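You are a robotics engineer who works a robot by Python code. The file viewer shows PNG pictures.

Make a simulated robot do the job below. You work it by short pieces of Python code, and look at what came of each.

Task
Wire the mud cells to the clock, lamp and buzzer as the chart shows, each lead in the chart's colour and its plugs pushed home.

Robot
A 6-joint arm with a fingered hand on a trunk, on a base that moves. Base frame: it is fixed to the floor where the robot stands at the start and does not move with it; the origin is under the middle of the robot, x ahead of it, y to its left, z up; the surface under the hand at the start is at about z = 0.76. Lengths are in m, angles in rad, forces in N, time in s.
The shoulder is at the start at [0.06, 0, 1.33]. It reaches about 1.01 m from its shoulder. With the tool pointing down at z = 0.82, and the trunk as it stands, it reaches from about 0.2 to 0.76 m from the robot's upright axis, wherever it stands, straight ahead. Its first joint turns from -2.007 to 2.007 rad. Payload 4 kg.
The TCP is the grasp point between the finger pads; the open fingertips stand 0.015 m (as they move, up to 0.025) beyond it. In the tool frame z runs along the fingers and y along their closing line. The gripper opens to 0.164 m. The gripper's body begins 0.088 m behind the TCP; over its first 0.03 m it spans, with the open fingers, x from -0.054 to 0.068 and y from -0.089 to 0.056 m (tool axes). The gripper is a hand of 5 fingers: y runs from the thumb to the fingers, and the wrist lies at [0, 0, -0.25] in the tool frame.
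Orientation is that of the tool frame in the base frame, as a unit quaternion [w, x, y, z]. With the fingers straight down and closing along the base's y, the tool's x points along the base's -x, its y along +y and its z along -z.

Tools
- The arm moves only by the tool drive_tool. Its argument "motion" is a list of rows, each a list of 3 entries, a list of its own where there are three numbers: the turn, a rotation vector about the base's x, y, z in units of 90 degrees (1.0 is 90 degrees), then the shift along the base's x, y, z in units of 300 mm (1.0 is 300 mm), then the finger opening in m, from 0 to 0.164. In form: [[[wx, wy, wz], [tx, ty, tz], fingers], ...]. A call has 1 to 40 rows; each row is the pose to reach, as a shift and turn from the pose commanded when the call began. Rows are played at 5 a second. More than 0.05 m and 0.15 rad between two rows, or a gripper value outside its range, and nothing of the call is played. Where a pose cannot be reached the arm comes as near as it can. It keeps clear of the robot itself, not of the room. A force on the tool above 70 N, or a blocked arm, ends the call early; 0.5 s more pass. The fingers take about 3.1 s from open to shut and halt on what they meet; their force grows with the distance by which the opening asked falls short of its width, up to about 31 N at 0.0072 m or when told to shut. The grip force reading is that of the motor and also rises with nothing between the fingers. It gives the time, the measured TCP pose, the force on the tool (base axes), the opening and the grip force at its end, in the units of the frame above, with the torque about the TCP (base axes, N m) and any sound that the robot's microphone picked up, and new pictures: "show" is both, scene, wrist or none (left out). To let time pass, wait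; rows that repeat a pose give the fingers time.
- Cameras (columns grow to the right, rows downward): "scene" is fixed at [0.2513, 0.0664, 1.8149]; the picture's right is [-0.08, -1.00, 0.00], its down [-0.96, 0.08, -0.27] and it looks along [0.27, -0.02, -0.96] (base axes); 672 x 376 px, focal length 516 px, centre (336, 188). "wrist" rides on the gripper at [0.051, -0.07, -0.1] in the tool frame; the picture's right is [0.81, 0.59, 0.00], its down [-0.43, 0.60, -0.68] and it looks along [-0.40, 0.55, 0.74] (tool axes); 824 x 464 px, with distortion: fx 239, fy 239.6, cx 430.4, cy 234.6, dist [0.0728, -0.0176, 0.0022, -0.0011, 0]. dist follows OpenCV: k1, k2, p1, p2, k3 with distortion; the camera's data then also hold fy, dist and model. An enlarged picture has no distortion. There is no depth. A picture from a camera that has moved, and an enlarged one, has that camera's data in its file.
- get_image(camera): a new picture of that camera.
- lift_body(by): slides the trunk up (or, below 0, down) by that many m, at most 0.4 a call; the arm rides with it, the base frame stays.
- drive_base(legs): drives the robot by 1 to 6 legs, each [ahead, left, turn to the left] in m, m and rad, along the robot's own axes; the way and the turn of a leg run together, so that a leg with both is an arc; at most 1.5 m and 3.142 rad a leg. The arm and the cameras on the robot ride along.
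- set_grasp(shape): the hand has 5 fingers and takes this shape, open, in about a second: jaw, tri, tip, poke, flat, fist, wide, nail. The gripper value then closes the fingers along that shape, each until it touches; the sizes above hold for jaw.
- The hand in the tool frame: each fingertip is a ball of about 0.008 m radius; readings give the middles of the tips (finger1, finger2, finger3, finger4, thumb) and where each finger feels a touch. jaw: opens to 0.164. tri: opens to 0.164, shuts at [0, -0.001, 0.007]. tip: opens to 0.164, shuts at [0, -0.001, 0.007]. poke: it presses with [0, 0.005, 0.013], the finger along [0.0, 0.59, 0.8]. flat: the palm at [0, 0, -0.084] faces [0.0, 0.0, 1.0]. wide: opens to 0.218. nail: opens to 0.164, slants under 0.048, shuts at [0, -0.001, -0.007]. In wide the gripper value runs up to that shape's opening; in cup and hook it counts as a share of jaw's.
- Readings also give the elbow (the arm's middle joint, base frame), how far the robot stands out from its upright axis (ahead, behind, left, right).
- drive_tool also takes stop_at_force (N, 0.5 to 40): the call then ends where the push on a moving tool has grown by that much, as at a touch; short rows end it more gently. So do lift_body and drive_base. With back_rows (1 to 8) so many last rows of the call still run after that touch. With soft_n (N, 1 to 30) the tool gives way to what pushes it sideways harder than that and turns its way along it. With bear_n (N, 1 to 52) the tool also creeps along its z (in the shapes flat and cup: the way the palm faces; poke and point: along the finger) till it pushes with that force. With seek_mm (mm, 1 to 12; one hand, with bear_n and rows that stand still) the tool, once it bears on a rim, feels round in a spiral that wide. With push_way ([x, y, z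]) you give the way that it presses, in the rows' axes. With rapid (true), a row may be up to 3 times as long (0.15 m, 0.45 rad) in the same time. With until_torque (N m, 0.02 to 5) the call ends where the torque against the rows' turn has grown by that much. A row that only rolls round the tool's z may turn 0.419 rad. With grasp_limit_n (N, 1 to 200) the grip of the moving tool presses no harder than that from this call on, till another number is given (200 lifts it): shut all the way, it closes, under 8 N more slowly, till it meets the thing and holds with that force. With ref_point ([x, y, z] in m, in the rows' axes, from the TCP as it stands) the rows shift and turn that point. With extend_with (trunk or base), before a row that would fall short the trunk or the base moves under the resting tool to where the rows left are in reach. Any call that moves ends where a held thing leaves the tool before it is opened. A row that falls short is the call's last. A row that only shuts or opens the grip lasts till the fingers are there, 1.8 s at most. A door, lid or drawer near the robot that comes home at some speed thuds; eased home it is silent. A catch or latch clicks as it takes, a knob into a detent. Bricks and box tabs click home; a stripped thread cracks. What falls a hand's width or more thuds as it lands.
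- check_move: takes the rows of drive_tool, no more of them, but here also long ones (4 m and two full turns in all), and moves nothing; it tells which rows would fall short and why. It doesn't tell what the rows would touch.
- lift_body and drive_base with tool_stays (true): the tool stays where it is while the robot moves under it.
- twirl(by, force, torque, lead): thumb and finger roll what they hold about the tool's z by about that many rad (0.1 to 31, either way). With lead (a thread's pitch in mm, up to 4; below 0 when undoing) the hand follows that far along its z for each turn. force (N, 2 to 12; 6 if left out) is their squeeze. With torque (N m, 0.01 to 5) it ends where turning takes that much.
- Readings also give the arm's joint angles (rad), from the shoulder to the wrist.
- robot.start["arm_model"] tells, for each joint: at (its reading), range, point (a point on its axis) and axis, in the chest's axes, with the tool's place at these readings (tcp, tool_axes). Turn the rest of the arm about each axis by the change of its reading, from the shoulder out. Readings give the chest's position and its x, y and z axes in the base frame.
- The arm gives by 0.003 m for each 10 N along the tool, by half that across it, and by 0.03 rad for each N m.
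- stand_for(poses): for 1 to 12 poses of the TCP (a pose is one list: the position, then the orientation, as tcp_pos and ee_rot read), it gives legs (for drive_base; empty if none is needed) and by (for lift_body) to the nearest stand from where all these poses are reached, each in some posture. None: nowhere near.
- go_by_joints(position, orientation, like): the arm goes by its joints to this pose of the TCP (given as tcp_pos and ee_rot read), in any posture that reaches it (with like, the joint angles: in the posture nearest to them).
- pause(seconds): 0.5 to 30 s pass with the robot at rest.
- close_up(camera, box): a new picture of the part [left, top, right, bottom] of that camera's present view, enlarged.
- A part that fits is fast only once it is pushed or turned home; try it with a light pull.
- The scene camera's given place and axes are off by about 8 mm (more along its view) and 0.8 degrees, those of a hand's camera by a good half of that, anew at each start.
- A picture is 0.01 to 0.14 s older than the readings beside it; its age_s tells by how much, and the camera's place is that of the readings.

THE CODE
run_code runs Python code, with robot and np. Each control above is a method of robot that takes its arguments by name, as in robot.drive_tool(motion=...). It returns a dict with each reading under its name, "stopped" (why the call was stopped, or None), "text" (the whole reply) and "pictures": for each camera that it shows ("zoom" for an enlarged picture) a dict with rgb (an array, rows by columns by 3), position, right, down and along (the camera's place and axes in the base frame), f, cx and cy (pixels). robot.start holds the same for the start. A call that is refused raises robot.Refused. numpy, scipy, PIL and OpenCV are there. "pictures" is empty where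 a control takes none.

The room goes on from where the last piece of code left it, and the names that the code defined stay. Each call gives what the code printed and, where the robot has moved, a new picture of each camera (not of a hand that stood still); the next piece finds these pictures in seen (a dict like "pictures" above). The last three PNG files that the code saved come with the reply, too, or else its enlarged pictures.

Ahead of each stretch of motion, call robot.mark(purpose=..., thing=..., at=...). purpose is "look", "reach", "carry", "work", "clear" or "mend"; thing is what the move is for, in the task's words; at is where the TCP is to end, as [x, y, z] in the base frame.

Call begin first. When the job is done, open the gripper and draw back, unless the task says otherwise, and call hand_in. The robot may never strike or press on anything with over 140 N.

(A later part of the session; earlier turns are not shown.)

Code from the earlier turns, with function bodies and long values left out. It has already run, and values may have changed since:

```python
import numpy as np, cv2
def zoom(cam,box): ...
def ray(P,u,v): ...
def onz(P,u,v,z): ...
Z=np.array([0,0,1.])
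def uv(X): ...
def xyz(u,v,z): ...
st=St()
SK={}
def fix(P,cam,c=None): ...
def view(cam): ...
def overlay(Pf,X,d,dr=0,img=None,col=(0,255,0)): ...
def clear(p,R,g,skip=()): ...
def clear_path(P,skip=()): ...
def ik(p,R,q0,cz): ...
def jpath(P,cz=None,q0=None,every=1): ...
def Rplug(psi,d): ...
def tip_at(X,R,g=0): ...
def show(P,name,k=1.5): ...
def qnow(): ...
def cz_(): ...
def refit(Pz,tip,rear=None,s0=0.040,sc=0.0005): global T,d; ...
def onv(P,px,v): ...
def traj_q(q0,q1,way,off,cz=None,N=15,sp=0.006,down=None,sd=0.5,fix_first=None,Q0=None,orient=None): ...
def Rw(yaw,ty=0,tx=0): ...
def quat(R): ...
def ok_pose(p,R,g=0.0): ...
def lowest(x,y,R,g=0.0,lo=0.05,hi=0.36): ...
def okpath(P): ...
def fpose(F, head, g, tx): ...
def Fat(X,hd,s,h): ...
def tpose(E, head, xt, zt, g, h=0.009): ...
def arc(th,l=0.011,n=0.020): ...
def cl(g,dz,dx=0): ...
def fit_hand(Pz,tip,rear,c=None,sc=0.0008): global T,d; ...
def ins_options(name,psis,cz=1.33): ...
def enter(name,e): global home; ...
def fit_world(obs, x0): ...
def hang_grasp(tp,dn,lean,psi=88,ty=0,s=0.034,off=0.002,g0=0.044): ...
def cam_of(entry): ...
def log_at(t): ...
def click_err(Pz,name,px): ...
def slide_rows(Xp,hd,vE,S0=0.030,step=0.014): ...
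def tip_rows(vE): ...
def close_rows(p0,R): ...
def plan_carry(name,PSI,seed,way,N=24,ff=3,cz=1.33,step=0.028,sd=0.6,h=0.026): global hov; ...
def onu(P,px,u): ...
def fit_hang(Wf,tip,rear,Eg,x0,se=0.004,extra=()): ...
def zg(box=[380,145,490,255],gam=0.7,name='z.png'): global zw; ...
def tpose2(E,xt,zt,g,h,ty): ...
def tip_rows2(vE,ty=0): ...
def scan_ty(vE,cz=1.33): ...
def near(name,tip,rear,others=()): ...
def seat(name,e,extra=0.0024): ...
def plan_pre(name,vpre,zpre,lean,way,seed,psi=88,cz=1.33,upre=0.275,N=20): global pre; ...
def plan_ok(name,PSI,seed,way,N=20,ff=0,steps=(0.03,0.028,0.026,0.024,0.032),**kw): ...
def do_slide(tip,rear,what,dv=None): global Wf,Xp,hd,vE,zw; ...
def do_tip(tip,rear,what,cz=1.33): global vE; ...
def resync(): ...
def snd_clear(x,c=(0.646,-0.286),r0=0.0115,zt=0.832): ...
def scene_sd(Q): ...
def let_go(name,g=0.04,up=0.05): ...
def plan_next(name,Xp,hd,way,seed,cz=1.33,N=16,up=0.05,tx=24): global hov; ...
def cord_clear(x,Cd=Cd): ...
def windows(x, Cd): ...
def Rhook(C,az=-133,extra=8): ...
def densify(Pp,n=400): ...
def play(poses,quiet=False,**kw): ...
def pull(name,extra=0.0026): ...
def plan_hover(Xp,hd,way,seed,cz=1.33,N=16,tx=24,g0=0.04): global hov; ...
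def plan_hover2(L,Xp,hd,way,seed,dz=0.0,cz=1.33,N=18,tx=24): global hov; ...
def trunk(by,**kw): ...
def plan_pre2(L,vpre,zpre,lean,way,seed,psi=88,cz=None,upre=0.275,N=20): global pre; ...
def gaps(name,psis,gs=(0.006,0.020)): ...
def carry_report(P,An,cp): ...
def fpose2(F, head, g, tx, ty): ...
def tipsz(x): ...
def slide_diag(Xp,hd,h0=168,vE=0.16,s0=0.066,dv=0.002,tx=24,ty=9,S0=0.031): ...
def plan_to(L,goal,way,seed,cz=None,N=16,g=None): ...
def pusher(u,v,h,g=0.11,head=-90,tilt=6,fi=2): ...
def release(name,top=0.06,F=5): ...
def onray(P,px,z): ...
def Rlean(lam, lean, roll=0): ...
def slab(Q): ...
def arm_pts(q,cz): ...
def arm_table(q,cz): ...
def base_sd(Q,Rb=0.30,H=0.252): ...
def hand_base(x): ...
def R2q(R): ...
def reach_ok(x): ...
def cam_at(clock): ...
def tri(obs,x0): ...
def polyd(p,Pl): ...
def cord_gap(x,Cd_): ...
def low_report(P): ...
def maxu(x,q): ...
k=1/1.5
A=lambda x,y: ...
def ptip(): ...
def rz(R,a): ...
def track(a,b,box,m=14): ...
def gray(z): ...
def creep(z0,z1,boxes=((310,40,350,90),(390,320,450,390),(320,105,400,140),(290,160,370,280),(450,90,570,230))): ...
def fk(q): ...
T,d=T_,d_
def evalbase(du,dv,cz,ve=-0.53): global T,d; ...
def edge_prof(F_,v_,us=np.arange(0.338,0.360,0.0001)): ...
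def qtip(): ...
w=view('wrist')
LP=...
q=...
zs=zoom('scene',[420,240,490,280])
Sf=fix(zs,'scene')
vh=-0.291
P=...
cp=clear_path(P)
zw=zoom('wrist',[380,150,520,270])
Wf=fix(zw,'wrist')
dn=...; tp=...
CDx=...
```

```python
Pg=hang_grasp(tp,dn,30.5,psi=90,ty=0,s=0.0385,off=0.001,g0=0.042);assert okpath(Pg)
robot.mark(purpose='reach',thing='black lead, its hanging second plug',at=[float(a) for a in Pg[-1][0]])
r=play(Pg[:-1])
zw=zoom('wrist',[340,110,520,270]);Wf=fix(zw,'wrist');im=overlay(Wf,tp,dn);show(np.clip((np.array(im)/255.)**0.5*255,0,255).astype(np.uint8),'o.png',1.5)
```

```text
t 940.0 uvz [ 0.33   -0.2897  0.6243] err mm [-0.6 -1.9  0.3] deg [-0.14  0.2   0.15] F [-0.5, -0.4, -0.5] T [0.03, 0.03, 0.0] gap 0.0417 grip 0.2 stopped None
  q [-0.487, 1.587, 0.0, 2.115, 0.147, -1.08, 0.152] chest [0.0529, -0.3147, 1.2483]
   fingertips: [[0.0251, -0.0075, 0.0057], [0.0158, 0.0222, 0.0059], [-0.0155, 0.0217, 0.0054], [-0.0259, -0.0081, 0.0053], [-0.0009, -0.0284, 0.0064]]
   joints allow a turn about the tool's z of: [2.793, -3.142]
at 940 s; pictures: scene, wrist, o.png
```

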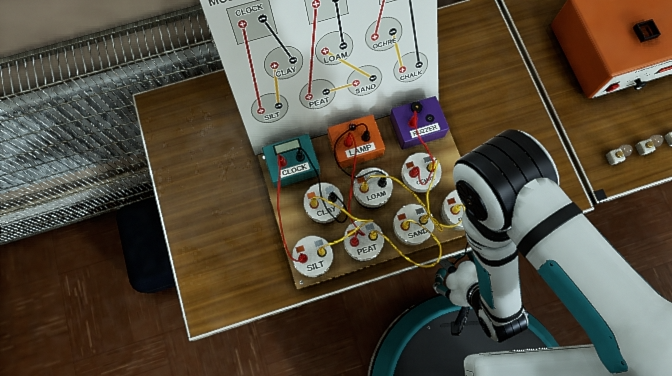

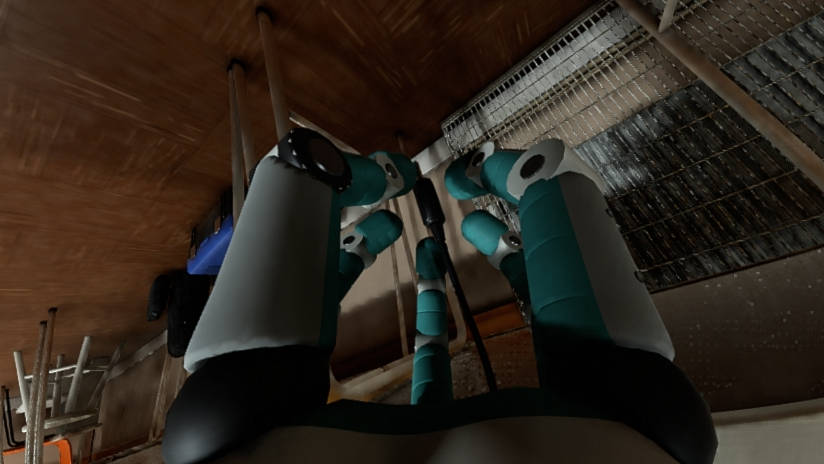

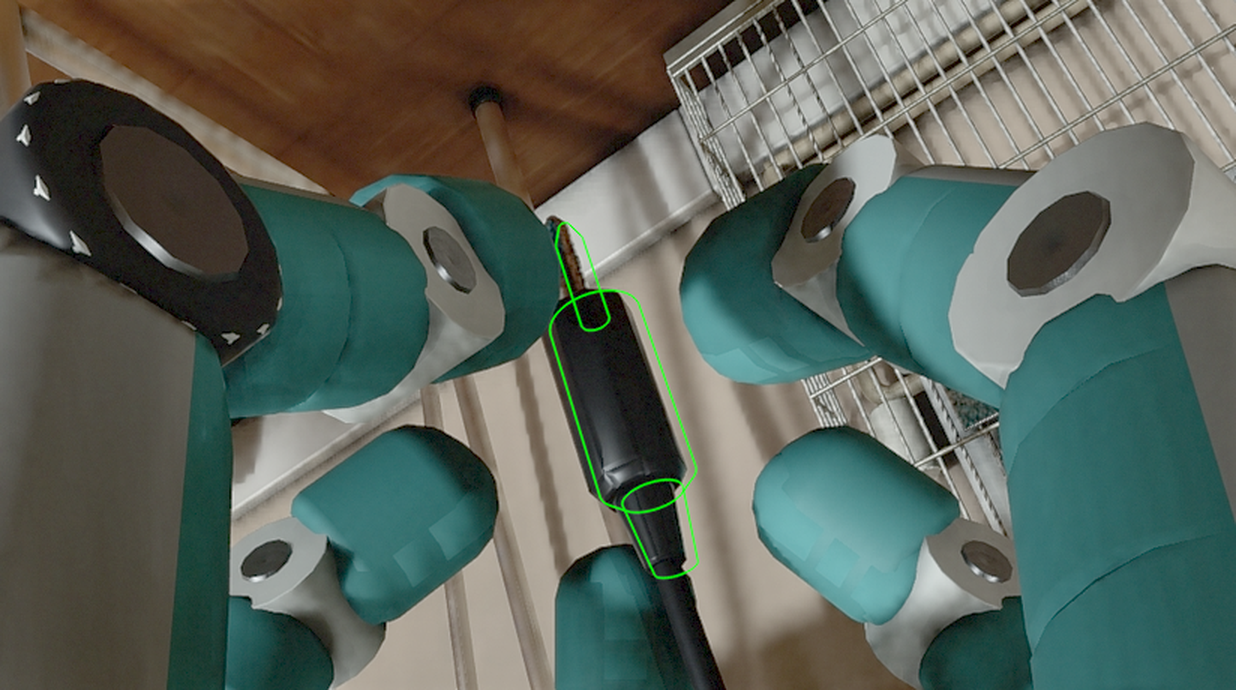

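```python
r=play([Pg[-1]],grasp_limit_n=15);zg(gam=0.45)
```

```text
t 941.7 uvz [ 0.3298 -0.2897  0.6244] err mm [-0.8 -1.9  0.4] deg [-0.14  0.2   0.15] F [0.2, 1.2, -0.6] T [-0.04, -0.02, 0.03] gap 0.0081 grip 15.0 stopped None
  q [-0.487, 1.587, 0.0, 2.115, 0.147, -1.08, 0.152] chest [0.0528, -0.3146, 1.2483]
   mean force: [0.02, 0.0, 0.07]
   fingertips: [[0.0112, -0.0046, 0.0063], [0.0071, 0.0098, 0.0075], [-0.0082, 0.0101, 0.0068], [-0.0112, -0.0039, 0.0067], [0.0002, -0.0123, 0.0059]]
   touch: [[0.0056, -0.0021, 0.0066], [0.0039, 0.0054, 0.0054], [-0.0043, 0.0058, 0.0054], [-0.0066, -0.0018, 0.0068], [0.0002, -0.006, 0.0076]]
   joints allow a turn about the tool's z of: [2.793, -3.142]
at 942 s; pictures: scene, wrist, z.png
```

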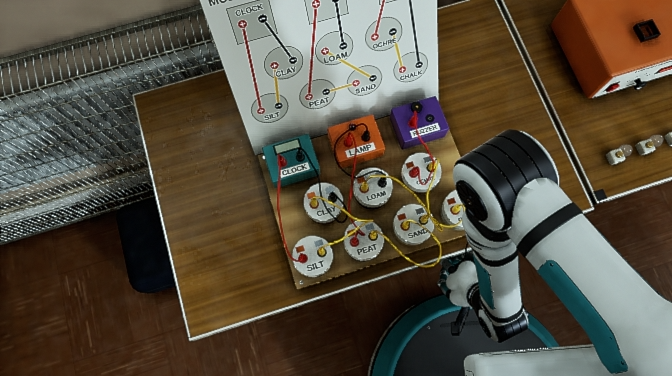

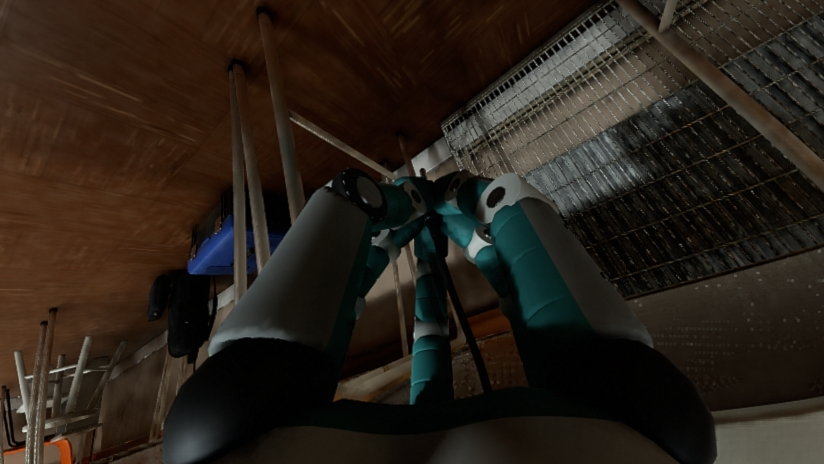

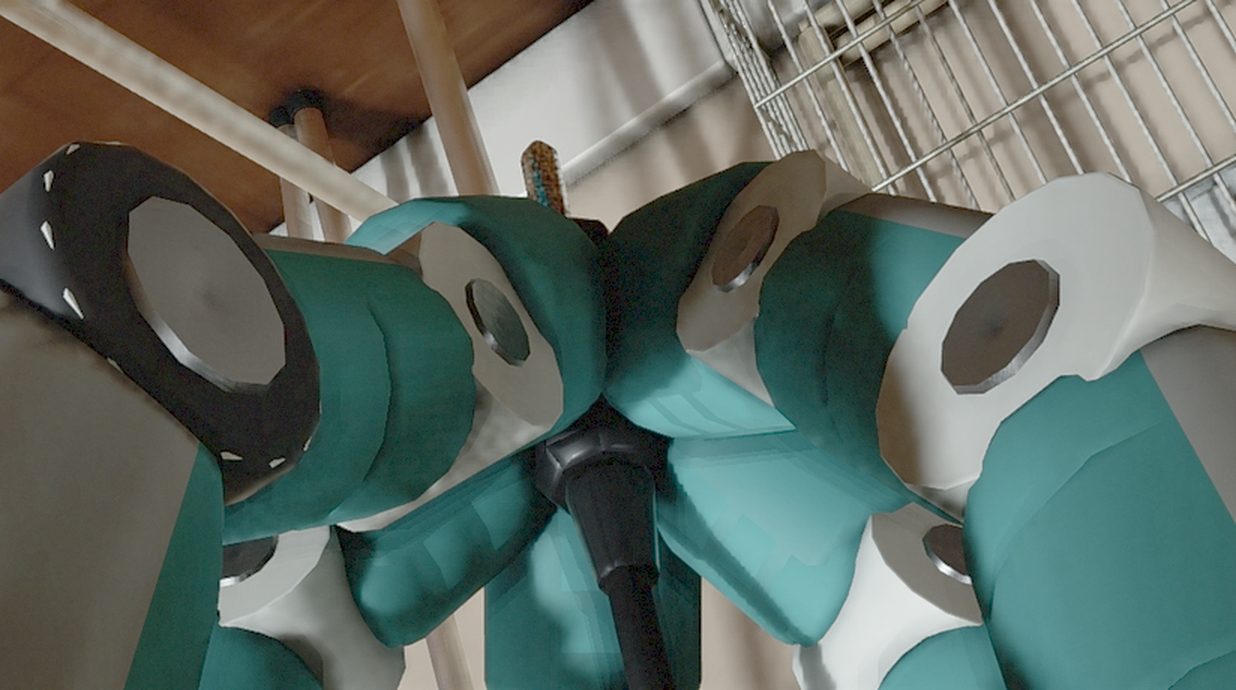

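```python
fit_hand(zw,A(539,144),A(627,579))
gaps('BUZZER-',[-190,-180,-170,-160,-120,-112,-105,-98,-90,-30,-20])
zs=zoom('scene',[385,90,475,200]);Sf=fix(zs,'scene');show(zs,'s.png',1.5)
```

```text
T [ 0.0005 -0.0102  0.0449] d [ 0.01  -0.267  0.964] tilt 15.5 sd [0.0003 0.0004 0.0008 0.0078 0.0109] cost 0.1
 s of fingers [0.0386, 0.0414, 0.0423, 0.0387, 0.0371] world dir [ 0.26  0.01 -0.97]
-190 [[(9.5, 'BUZZER', 'f5.0'), (10.8, 'plugBUZZER+', 'f2.1'), (11.7, 'BUZZERtop', 'f3.0')], [(7.1, 'plugBUZZER+', 'f2.0'), (7.6, 'BUZZER', 'f5.0'), (9.6, 'BUZZERtop', 'f3.0')]]
-180 [[(9.5, 'BUZZER', 'f5.0')], [(7.6, 'BUZZER', 'f5.0'), (10.0, 'plugBUZZER+', 'f2.0'), (10.2, 'BUZZERtop', 'f3.0')]]
-170 [[(9.5, 'BUZZER', 'f5.0'), (10.9, 'plugBUZZER+', 'f3.1'), (11.6, 'BUZZERtop', 'f4.0')], [(7.3, 'plugBUZZER+', 'f3.0'), (7.6, 'BUZZER', 'f5.0'), (8.6, 'BUZZERtop', 'f4.0')]]
-160 [[(7.5, 'plugBUZZER+', 'f3.1'), (9.5, 'BUZZER', 'f5.0'), (10.4, 'BUZZERtop', 'f4.0')], [(4.1, 'plugBUZZER+', 'f3.1'), (6.7, 'BUZZERtop', 'f4.0'), (7.6, 'BUZZER', 'f5.0')]]
-120 [[(3.9, 'plugBUZZER+', 'f3.1'), (9.0, 'BUZZERtop', 'f4.0'), (9.5, 'BUZZER', 'f5.0')], [(1.2, 'plugBUZZER+', 'f3.1'), (4.5, 'BUZZERtop', 'f4.0'), (7.6, 'BUZZER', 'f5.0')]]
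-112 [[(5.8, 'plugBUZZER+', 'f3.1'), (9.4, 'BUZZERtop', 'f4.0'), (9.5, 'BUZZER', 'f5.0')], [(4.2, 'plugBUZZER+', 'f3.1'), (5.1, 'BUZZERtop', 'f4.0'), (7.6, 'BUZZER', 'f5.0')]]
-105 [[(7.9, 'plugBUZZER+', 'f3.1'), (9.5, 'BUZZER', 'f5.0'), (9.9, 'BUZZERtop', 'f4.0')], [(6.0, 'BUZZERtop', 'f4.0'), (7.1, 'plugBUZZER+', 'f3.1'), (7.6, 'BUZZER', 'f5.0')]]
-98 [[(7.7, 'plugBUZZER+', 'f4.0'), (9.5, 'BUZZER', 'f5.0'), (10.3, 'BUZZERtop', 'f5.0')], [(4.8, 'plugBUZZER+', 'f4.0'), (6.5, 'BUZZERtop', 'f5.0'), (7.6, 'BUZZER', 'f5.0')]]
-90 [[(4.9, 'plugBUZZER+', 'f4.1'), (9.2, 'BUZZERtop', 'f5.0'), (9.5, 'BUZZER', 'f5.0')], [(1.5, 'plugBUZZER+', 'f4.0'), (4.8, 'BUZZERtop', 'f5.0'), (7.6, 'BUZZER', 'f5.0')]]
-30 [[(3.8, 'plugBUZZER+', 'f5.1'), (8.8, 'BUZZERtop', 'f5.0'), (9.5, 'BUZZER', 'f5.0')], [(2.7, 'plugBUZZER+', 'f5.0'), (4.2, 'BUZZERtop', 'f5.0'), (7.6, 'BUZZER', 'f5.0')]]
-20 [[(-0.7, 'plugBUZZER+', 'f5.1'), (9.5, 'BUZZER', 'f5.0'), (10.2, 'BUZZERtop', 'f5.0')], [(-2.9, 'plugBUZZER+', 'f5.0'), (6.3, 'BUZZERtop', 'f5.0'), (7.6, 'BUZZER', 'f5.0')]]
at 942 s; pictures: s.png
```

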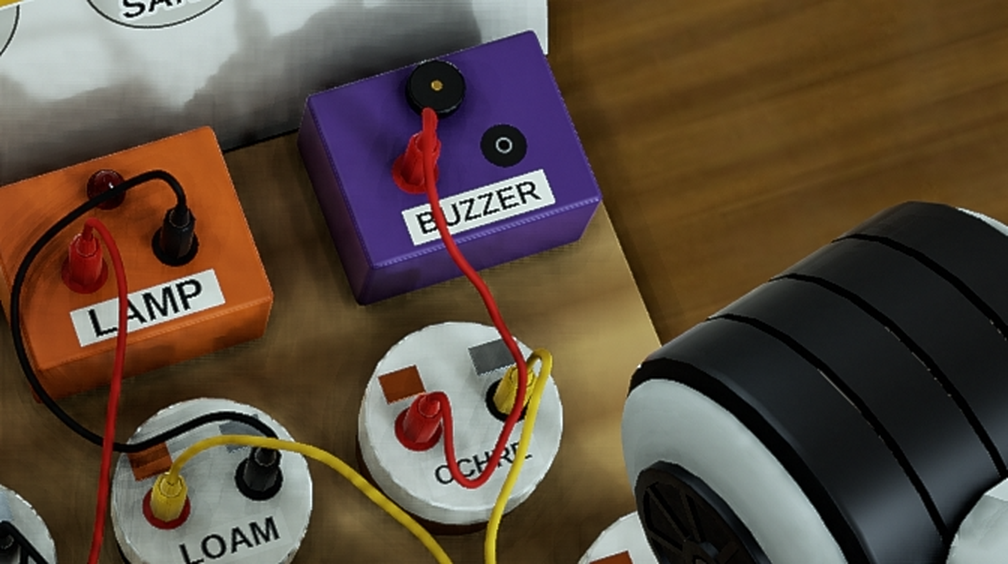

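```python
Ww=fix(w,'wrist')
sc=np.array([(425,140),(428,113),(430,170),(440,220),(462,262),(490,300),(520,360),(520,405),(495,455),(470,483)],float)*k
scd=np.vstack([a+(b-a)*t for a,b in zip(sc[1:-1],sc[2:]) for t in np.linspace(0,1,25,endpoint=False)])
RED=[]
for px in ((2,254),(60,253),(120,249),(180,236),(260,215),(330,214),(400,223)):
    d1=ray(Ww,*A(*px));d1/=np.linalg.norm(d1);best=[]
    for s_ in scd:
        d2=ray(Sf,*s_);d2/=np.linalg.norm(d2);M=np.c_[d1,-d2];t,*_=np.linalg.lstsq(M,Sf['position']-Ww['position'],rcond=None)
        X1=Ww['position']+t[0]*d1;X2=Sf['position']+t[1]*d2;best.append((np.linalg.norm(X1-X2),tuple((X1+X2)/2),tuple(s_/k)))
    b=min(best);print(px,round(b[0],4),uv(np.array(b[1])).round(3),np.round(b[2]));RED.append(np.array(b[1]))
print([uv(onz(Sf,*A(428,113),z_)).round(3) for z_ in (0.875,0.885,0.895)])
```

```text
(2, 254) 0.0001 [ 0.569 -0.241  0.926] [436. 202.]
(60, 253) 0.0001 [ 0.562 -0.241  0.921] [443. 225.]
(120, 249) 0.0001 [ 0.554 -0.244  0.915] [455. 249.]
(180, 236) 0.0 [ 0.547 -0.248  0.906] [470. 273.]
(260, 215) 0.0002 [ 0.536 -0.256  0.891] [494. 307.]
(330, 214) 0.0 [ 0.522 -0.261  0.881] [514. 348.]
(400, 223) 0.0001 [ 0.503 -0.259  0.863] [518. 409.]
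[array([ 0.622, -0.265,  0.875]), array([ 0.619, -0.262,  0.885]), array([ 0.615, -0.259,  0.895])]
at 942 s; pictures: none, as the robot has not moved
```

```python
REDC=np.array([xyz(*p_) for p_ in ((0.619,-0.266,0.858),(0.618,-0.262,0.885),(0.606,-0.253,0.914),(0.588,-0.245,0.93),(0.569,-0.241,0.926),(0.547,-0.248,0.906),(0.522,-0.261,0.881),(0.503,-0.259,0.863))])
for ps in (-108,-103,-98):
    R_=Rplug(ps,d);print(ps,[cord_gap(tip_at(SK['BUZZER-']+h_*Z,R_,g_),REDC) for h_,g_ in ((0.06,0.006),(0.028,0.006),(0.005,0.006),(-0.018,0.006),(-0.018,0.022),(-0.008,0.026),(0.01,0.031),(0.04,0.034),(0.067,0.034))])
    x=tip_at(SK['BUZZER-']-0.018*Z,R_,0.006);print('   ',ik(x[0],x[1],np.array([-0.25,1.1,0,1.4,0.07,0.85,-2.86]),cz_())[0].round(2),clear(*x,skip=('BUZZER',)))
PSI=-104
print(uv(st.p+st.R@T).round(3))
way=[xyz(0.296,-0.292,0.59),xyz(0.268,-0.31,0.70),xyz(0.275,-0.35,0.83),xyz(0.325,-0.405,0.92),xyz(0.43,-0.425,0.94),xyz(0.535,-0.39,0.915),xyz(0.60,-0.335,0.88)]
P=plan_ok('BUZZER-',PSI,[-0.25,1.0,0,1.4,0.07,0.9,-2.88],way,N=28,ff=2,h=0.028,cz=cz_(),steps=(0.032,0.034,0.03,0.036))
cp=clear_path(P);jpath(P,every=4);carry_report(P,SK['CHALK-']+0.06*Z,cp);print(min(cord_gap(x,REDC) for x in P),min(cord_gap(x,LP) for x in P))
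```

```text
-108 [(0.0325, 'f3.0'), (0.0186, 'f3.1'), (0.0087, 'f3.2'), (0.0032, 'f3.2'), (0.0007, 'f3.2'), (0.0012, 'f3.2'), (0.0058, 'f3.1'), (0.016, 'f3.0'), (0.0265, 'f3.0')]
    [-0.24  1.15  0.    1.23  0.11  1.02 -2.89] (0.007, 'plugBUZZER+', 'f3.1')
-103 [(0.033, 'f3.0'), (0.0194, 'f3.1'), (0.0099, 'f3.2'), (0.0053, 'f3.2'), (0.0037, 'f3.2'), (0.0038, 'f3.2'), (0.0075, 'f3.1'), (0.0175, 'f3.0'), (0.0275, 'f3.0')]
    [-0.25  1.16  0.    1.22  0.09  1.03 -2.95] (0.0086, 'plugBUZZER+', 'f3.1')
-98 [(0.0336, 'f3.0'), (0.0205, 'f3.1'), (0.0115, 'f3.2'), (0.0077, 'f3.2'), (0.0067, 'f3.2'), (0.0068, 'f3.2'), (0.0096, 'f3.2'), (0.0171, 'f4.0'), (0.0287, 'f3.0')]
    [-0.25  1.16  0.    1.21  0.06  1.04 -3.02] (0.0077, 'plugBUZZER+', 'f4.0')
[ 0.345 -0.287  0.58 ]
end q [-0.24  1.06  0.    1.27  0.09  1.07 -2.94]
min clearance (0.0259, 'table', 'body', 0) of 31 rows
0 [-0.5   1.58  2.14  0.14 -1.05  0.16] dq 0.03 e 0.0000 margin 0.36 elbow [ 0.38 -0.24  1.21] wrist [ 0.2  -0.29  0.85]
4 [-0.4   1.13  2.41  0.1  -0.47 -0.06] dq 0.16 e 0.0000 margin 0.16 elbow [ 0.37 -0.28  1.37] wrist [ 0.25 -0.3   0.98]
8 [-0.18  0.68  2.45  0.1   0.21 -0.57] dq 0.15 e 0.0001 margin 0.12 elbow [ 0.29 -0.34  1.5 ] wrist [ 0.34 -0.35  1.1 ]
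12 [ 0.04  0.39  2.38  0.1   0.59 -1.17] dq 0.16 e 0.0000 margin 0.18 elbow [ 0.2  -0.38  1.56] wrist [ 0.38 -0.42  1.2 ]
16 [ 0.06  0.43  2.16  0.15  0.73 -1.69] dq 0.12 e 0.0000 margin 0.41 elbow [ 0.22 -0.38  1.55] wrist [ 0.45 -0.45  1.23]
20 [ 0.    0.6   1.9   0.17  0.82 -2.11] dq 0.10 e 0.0000 margin 0.59 elbow [ 0.26 -0.39  1.52] wrist [ 0.53 -0.45  1.22]
24 [-0.1   0.78  1.64  0.15  0.92 -2.47] dq 0.09 e 0.0000 margin 0.49 elbow [ 0.31 -0.37  1.47] wrist [ 0.61 -0.41  1.19]
28 [-0.2   0.98  1.37  0.11  1.03 -2.81] dq 0.08 e 0.0000 margin 0.19 elbow [ 0.35 -0.34  1.41] wrist [ 0.67 -0.35  1.16]
30 [-0.24  1.06  1.27  0.09  1.07 -2.94] dq 0.04 e 0.0002 margin 0.06 elbow [ 0.37 -0.33  1.39] wrist [ 0.69 -0.32  1.14]
max dq 0.19 max e 0.0002 min margin 0.06
0 [ 0.327 -0.289  0.582] tilt 12 win 1 anchor -16 dist 0.271 (0.0259, 'table', 'body')
1 [ 0.296 -0.292  0.592] tilt 6 win 2 anchor -12 dist 0.271 (0.0378, 'table', 'f3.2')
2 [ 0.28  -0.296  0.619] tilt 2 win 4 anchor -10 dist 0.253 (0.0327, 'table', 'f3.2')
3 [ 0.273 -0.301  0.65 ] tilt 6 win 6 anchor -9 dist 0.229 (0.0291, 'table', 'f3.2')
4 [ 0.269 -0.306  0.682] tilt 11 win 8 anchor -7 dist 0.205 (0.0268, 'table', 'f3.2')
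5 [ 0.267 -0.313  0.714] tilt 16 win 11 anchor -5 dist 0.182 (0.036, 'table', 'f3.1')
6 [ 0.268 -0.321  0.746] tilt 20 win 14 anchor -2 dist 0.160 (0.0484, 'CHALK', 'f3.2')
7 [ 0.27  -0.33   0.777] tilt 23 win 19 anchor 2 dist 0.142 (0.0524, 'CHALK', 'f3.2')
8 [ 0.272 -0.341  0.807] tilt 26 win 24 anchor 7 dist 0.130 (0.0676, 'CHALK', 'f3.1')
9 [ 0.276 -0.353  0.837] tilt 27 win 30 anchor 13 dist 0.125 (0.0806, 'plugCHALK-', 'f3.2')
10 [ 0.284 -0.368  0.864] tilt 26 win 35 anchor 21 dist 0.126 (0.0949, 'plugCHALK-', 'f3.2')
11 [ 0.296 -0.384  0.889] tilt 25 win 40 anchor 30 dist 0.132 (0.1116, 'plugCHALK-', 'f3.1')
12 [ 0.314 -0.398  0.91 ] tilt 23 win 47 anchor 40 dist 0.139 (0.124, 'plugCHALK-', 'f3.0')
13 [ 0.332 -0.406  0.922] tilt 21 win 53 anchor 48 dist 0.141 (0.1268, 'plugCHALK-', 'f3.0')
14 [ 0.355 -0.411  0.929] tilt 19 win 59 anchor 59 dist 0.140 (0.1263, 'plugCHALK-', 'f3.0')
15 [ 0.38  -0.416  0.935] tilt 16 win 66 anchor 73 dist 0.141 (0.1272, 'plugCHALK-', 'f3.0')
16 [ 0.406 -0.421  0.938] tilt 14 win 73 anchor 87 dist 0.144 (0.1308, 'plugCHALK-', 'f3.0')
17 [ 0.43  -0.424  0.939] tilt 12 win 79 anchor 100 dist 0.148 (0.134, 'plugCHALK-', 'f2.0')
18 [ 0.451 -0.424  0.938] tilt 11 win 86 anchor 111 dist 0.151 (0.1358, 'plugCHALK-', 'f2.0')
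19 [ 0.472 -0.419  0.934] tilt 10 win 93 anchor 121 dist 0.152 (0.1359, 'plugCHALK-', 'f2.0')
20 [ 0.492 -0.412  0.929] tilt 8 win 100 anchor 131 dist 0.152 (0.1359, 'plugCHALK-', 'f2.0')
21 [ 0.511 -0.403  0.923] tilt 7 win 107 anchor 140 dist 0.154 (0.1367, 'plugCHALK-', 'f2.0')
22 [ 0.528 -0.394  0.917] tilt 6 win 114 anchor 148 dist 0.157 (0.1339, 'plugOCHRE-', 'f3.0')
23 [ 0.544 -0.384  0.911] tilt 5 win 121 anchor 155 dist 0.161 (0.1251, 'plugOCHRE-', 'f3.0')
24 [ 0.56  -0.373  0.905] tilt 4 win 128 anchor 161 dist 0.166 (0.1173, 'plugOCHRE-', 'f3.0')
25 [ 0.574 -0.361  0.898] tilt 3 win 135 anchor 166 dist 0.172 (0.1066, 'plugBUZZER+', 'f4.0')
26 [ 0.587 -0.349  0.89 ] tilt 3 win 142 anchor 171 dist 0.179 (0.0889, 'plugBUZZER+', 'f4.0')
27 [ 0.599 -0.336  0.881] tilt 2 win 149 anchor 176 dist 0.185 (0.0712, 'plugBUZZER+', 'f4.0')
28 [ 0.609 -0.324  0.87 ] tilt 1 win 156 anchor 179 dist 0.191 (0.0535, 'plugBUZZER+', 'f4.0')
29 [ 0.617 -0.311  0.857] tilt 0 win 163 anchor -177 dist 0.197 (0.0352, 'plugBUZZER+', 'f4.0')
30 [ 0.62  -0.304  0.85 ] tilt 0 win 166 anchor -175 dist 0.200 (0.026, 'plugBUZZER+', 'f4.0')
(0.0206, 'f3.1') (0.0647, 'body')
at 942 s; pictures: scene, wrist
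```

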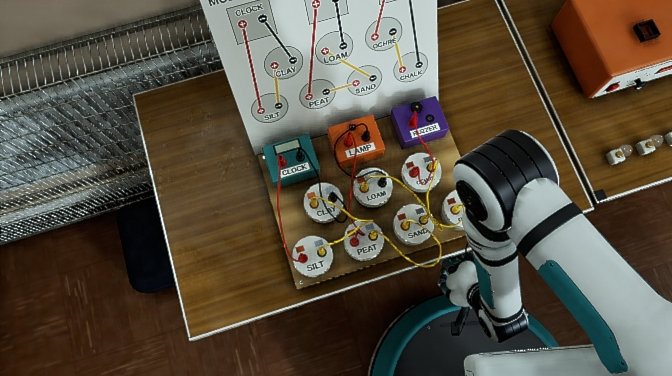

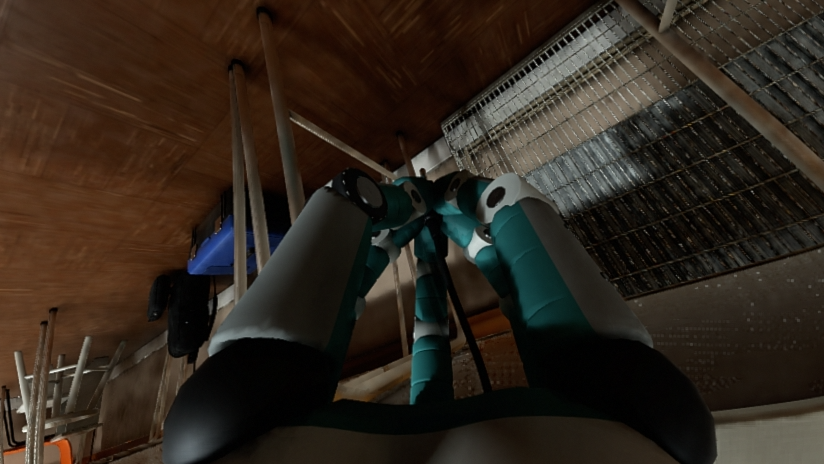

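```python
robot.mark(purpose='carry',thing='black lead to BUZZER -',at=[float(a) for a in P[-1][0]])
r=play(P);zg([385,125,485,255],gam=0.55)
```

```text
t 948.4 uvz [ 0.6221 -0.3046  0.8952] err mm [ 0.1  0.4 -1. ] deg [ 0.09 -0.01  0.14] F [-0.5, -0.5, -0.1] T [-0.02, -0.01, -0.01] gap 0.008 grip 14.9 stopped None
  q [-0.243, 1.051, 0.0, 1.283, 0.093, 1.068, -2.941] chest [0.0544, -0.3154, 1.2473]
   fingertips: [[0.0112, -0.0046, 0.0063], [0.0073, 0.0092, 0.0062], [-0.0068, 0.0086, 0.007], [-0.0112, -0.0044, 0.006], [0.0001, -0.0112, 0.0056]]
   touch: [[0.0051, -0.0012, 0.0076], [0.0038, 0.0047, 0.0054], [-0.0039, 0.0048, 0.0059], [-0.0059, -0.002, 0.007], [0.0003, -0.0064, 0.0067]]
   joints allow a turn about the tool's z of: [5.934, 0.0]
at 948 s; pictures: scene, wrist, z.png
```

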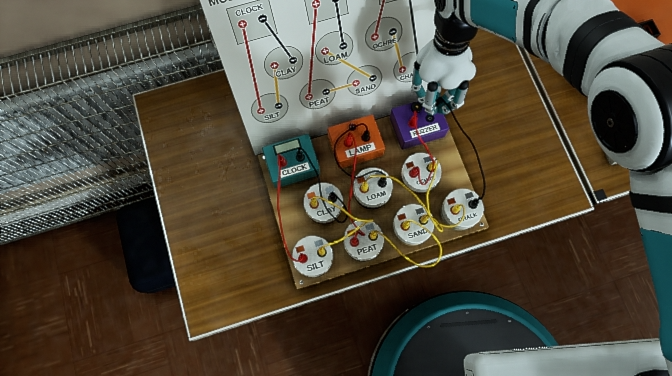

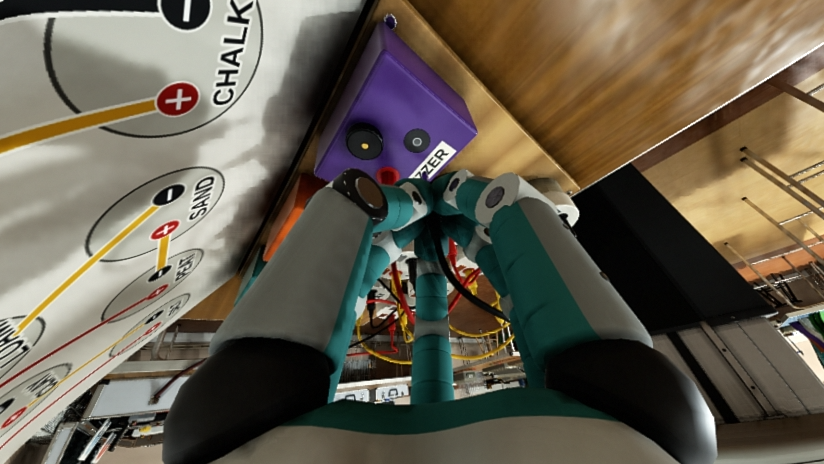

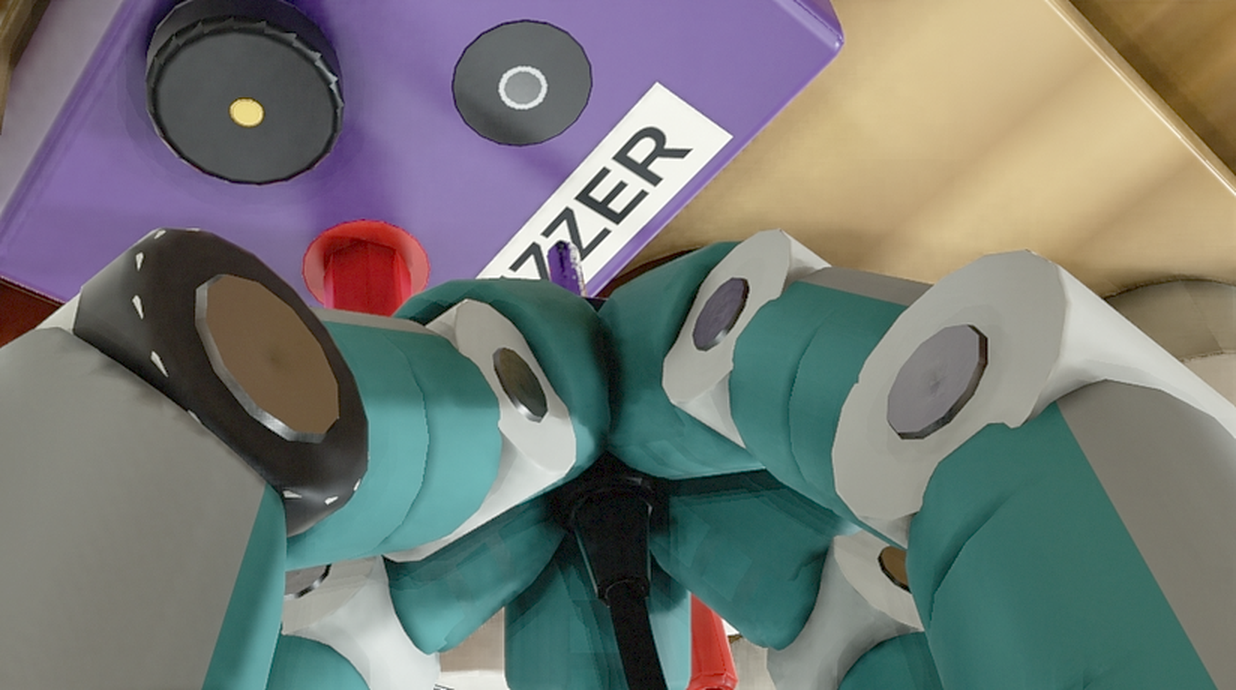

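```python
near('BUZZER-',(561,243),(622,591))
x=tip_at(SK['BUZZER-']-0.018*Z,Rplug(PSI,d),0.006);print(ik(x[0],x[1],qnow(),cz_())[0].round(2),clear(*x,skip=('BUZZER',)),cord_gap(x,REDC))
```

```text
T [ 0.0001 -0.0076  0.0453] d [-0.005 -0.198  0.98 ] tilt 11.4 sd [0.0003 0.0004 0.0008 0.0076 0.0099] cost 0.2
 s of fingers [0.0388, 0.0416, 0.0407, 0.0391, 0.0382] world dir [-0.06  0.03 -1.  ]
BUZZER- d(uv) mm [ 1.  -0.2] R 9.44 q 1.0 | 
tip - socket mm [-3.84  1.07 27.16] seen dir [-0.0699  0.0196 -0.9974]
(0.0165, 'plugBUZZER+', 'f4.0')
t 949.2 uvz [ 0.6215 -0.305   0.8741] err mm [-0.9  0.1 -0.1] deg [-0.15  0.29  0.17] F [0.2, 0.2, -0.1] T [0.0, 0.03, 0.02] gap 0.008 grip 14.8 stopped None
  q [-0.257, 1.051, 0.0, 1.335, 0.059, 0.951, -2.911] chest [0.0543, -0.3154, 1.2473]
   fingertips: [[0.0112, -0.0046, 0.0063], [0.0073, 0.0092, 0.0062], [-0.0068, 0.0086, 0.007], [-0.0112, -0.0044, 0.006], [0.0001, -0.0112, 0.0056]]
   touch: [[0.006, -0.0015, 0.0072], [0.0045, 0.0056, 0.0048], [-0.0048, 0.0048, 0.0063], [-0.0057, -0.0025, 0.0072], [-0.0001, -0.0059, 0.0073]]
   joints allow a turn about the tool's z of: [5.934, 0.0]
[-0.26  1.11  0.    1.31  0.06  0.92 -2.91] (0.0081, 'plugBUZZER+', 'f3.1') (0.005, 'f3.2')
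at 949 s; pictures: scene, wrist, z.png
```

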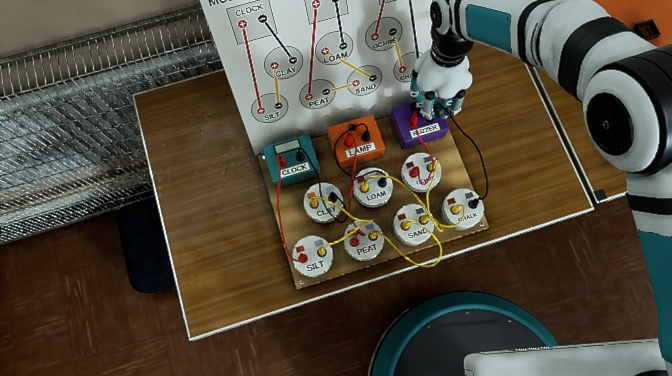

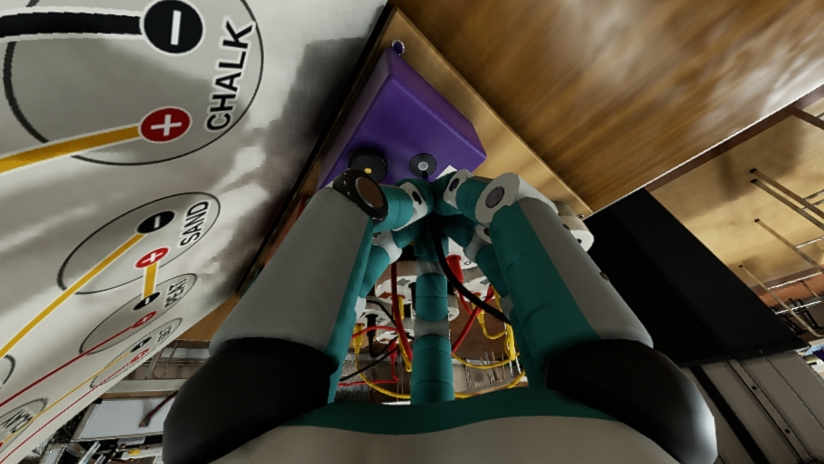

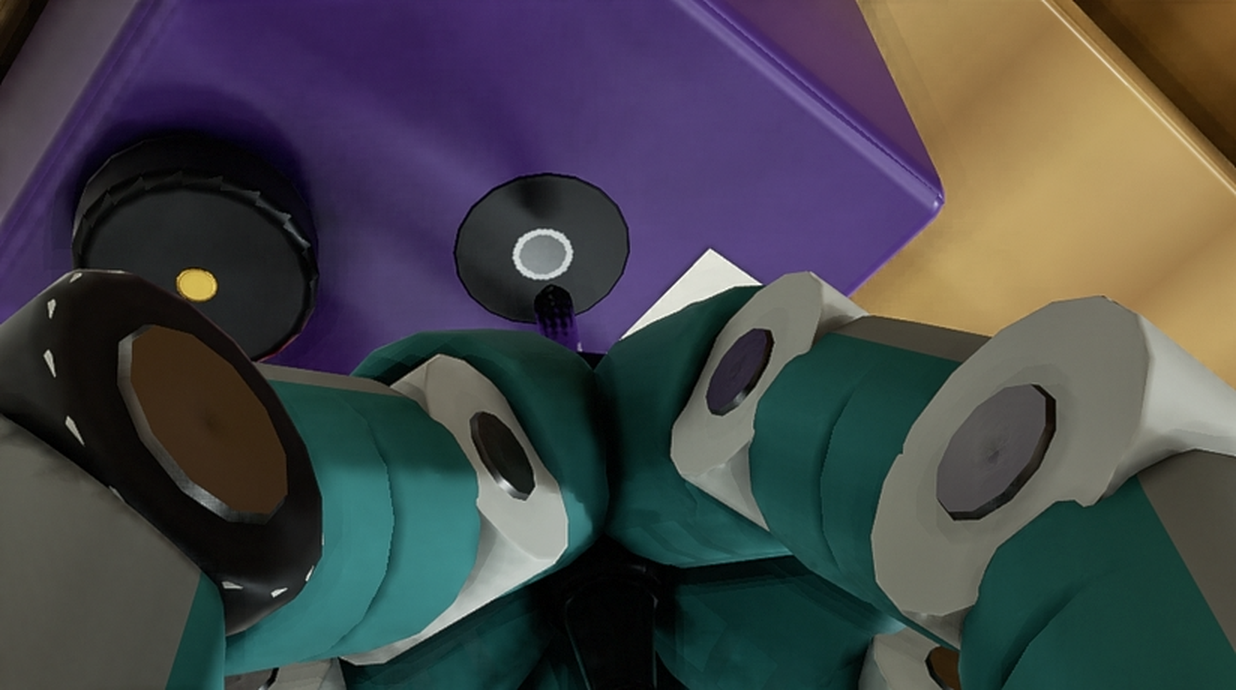

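```python
refit(zw,A(552,287),s0=0.040)
e=click_err(zw,'BUZZER-',A(542,254))
ok=seat('BUZZER-',e,0.0026);print(ok);zg([380,110,490,235],gam=0.8)
```

```text
T [ 0.0002 -0.0076  0.0453] d [-0.    -0.196  0.981] tilt 11.3 moved mm [0.2 0.1 0. ] cost 0.0
tip - socket mm [-0.24 -0.35  5.8 ] socket vs map [ 0.9 -1.1  0. ]
t 951.1 uvz [ 0.6233 -0.3059  0.8574] err mm [ 0.7 -0.6  1. ] deg [-0.17  0.45  0.01] F [-1.3, 0.5, 3.3] T [0.03, 0.03, 0.02] gap 0.0081 grip 15.0 stopped None
  q [-0.257, 1.091, 0.0, 1.312, 0.059, 0.935, -2.913] chest [0.054, -0.3155, 1.2473]
   fingertips: [[0.0112, -0.0046, 0.0063], [0.0073, 0.0092, 0.0062], [-0.0068, 0.0086, 0.007], [-0.0112, -0.0044, 0.006], [0.0001, -0.0112, 0.0056]]
   touch: [[0.0058, -0.0019, 0.007], [0.0042, 0.0052, 0.0047], [-0.0044, 0.0051, 0.0062], [-0.0063, -0.0019, 0.006], [-0.0006, -0.0062, 0.007]]
   joints allow a turn about the tool's z of: [5.934, 0.0]
left to home mm 6.0
t 952.4 uvz [ 0.6219 -0.3055  0.8503] err mm [-0.1 -0.6  5.5] deg [-0.17  0.12  0.01] F [0.0, -0.3, 12.1] T [0.0, 0.0, 0.0] gap 0.0081 grip 22.1 stopped None
  q [-0.257, 1.108, 0.0, 1.3, 0.059, 0.929, -2.911] chest [0.0526, -0.3155, 1.2484]
   fingertips: [[0.0099, -0.0032, 0.006], [0.0073, 0.0092, 0.0062], [-0.0068, 0.0086, 0.007], [-0.0108, -0.0037, 0.0063], [-0.0004, -0.0099, 0.0054]]
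   touch: [[0.0061, -0.0019, 0.007], [0.0034, 0.0052, 0.0048], [-0.0039, 0.0067, 0.0062], [-0.0057, -0.0018, 0.0058], [-0.0001, -0.0053, 0.006]]
   joints allow a turn about the tool's z of: [5.934, 0.0]
   heard: snap
snap True
tip - socket (model) mm [  1.5   0.2 -18.4]
pull force [0.6, 0.3, -3.6]
tip - socket (model) mm [  0.3  -0.4 -17.8]
True
at 953 s; pictures: scene, wrist, z.png
```

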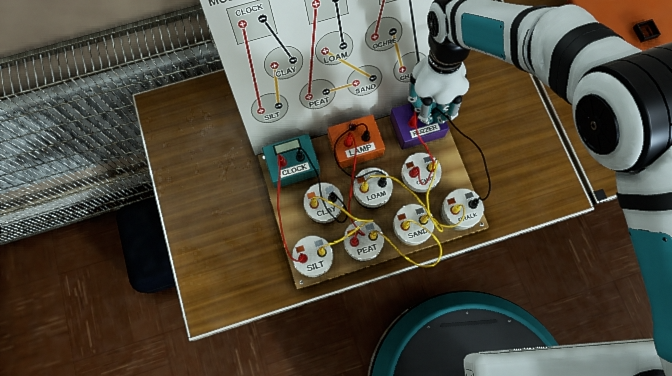

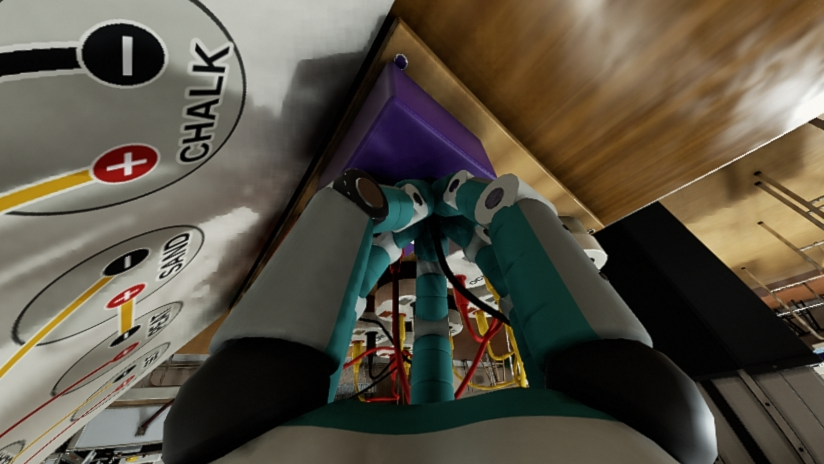

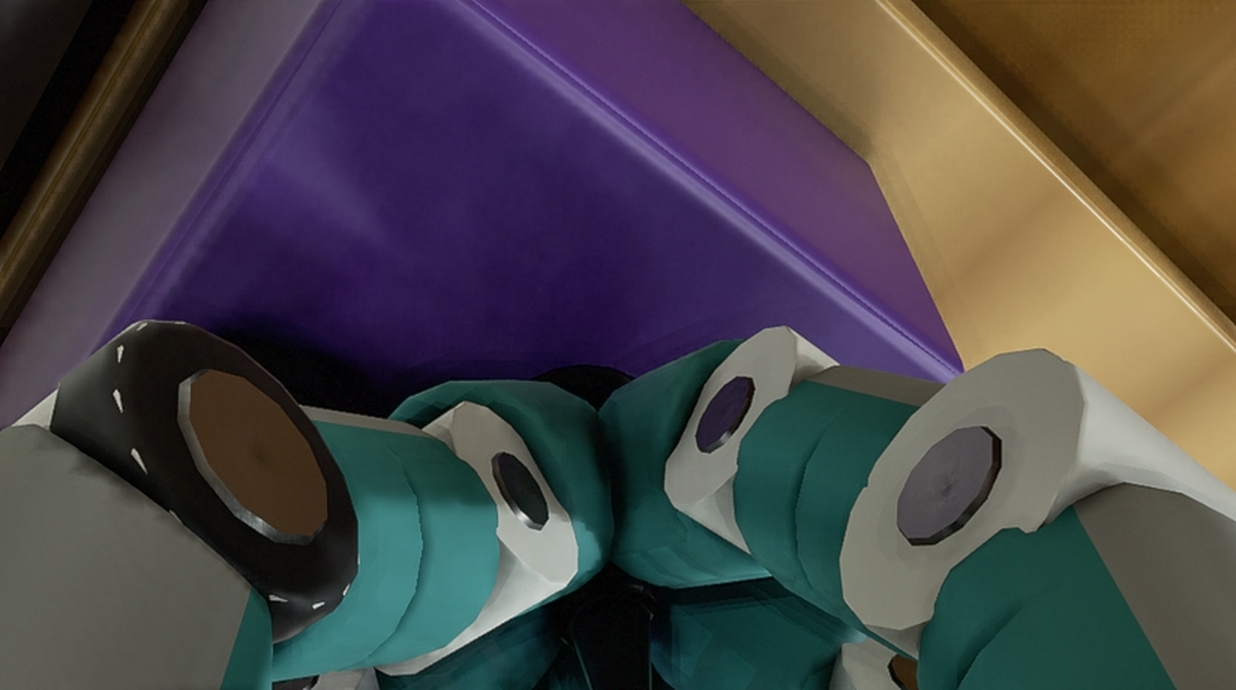

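```python
r=release('BUZZER-',top=0.09,F=4.5)
w=view('wrist');show(w,'w.png',1.5);zs=zoom('scene',[380,50,540,230]);show(zs,'s.png',1.5)
```

```text
[(0.0017, 'plugBUZZER-', 'f3.0'), (0.006, 'plugBUZZER-', 'f4.0'), (0.0115, 'plugBUZZER+', 'f4.0'), (0.0307, 'plugBUZZER-', 'f5.0'), (0.0633, 'plugBUZZER-', 'f5.0')]
t 959.3 uvz [ 0.6238 -0.3047  0.9477] err mm [0.1 0.6 0.3] deg [-0.17  0.28  0.01] F [-1.2, 0.4, -0.7] T [0.04, -0.03, 0.0] gap 0.0342 grip 0.0 stopped None
  q [-0.257, 0.916, 0.0, 1.377, 0.056, 1.044, -2.904] chest [0.0546, -0.3152, 1.2475]
   fingertips: [[0.0241, -0.0073, 0.0076], [0.0146, 0.02, 0.0068], [-0.0136, 0.0197, 0.0057], [-0.024, -0.008, 0.0072], [-0.0002, -0.0248, 0.0058]]
   joints allow a turn about the tool's z of: [5.76, 0.0]
at 959 s; pictures: scene, wrist, w.png, s.png
```

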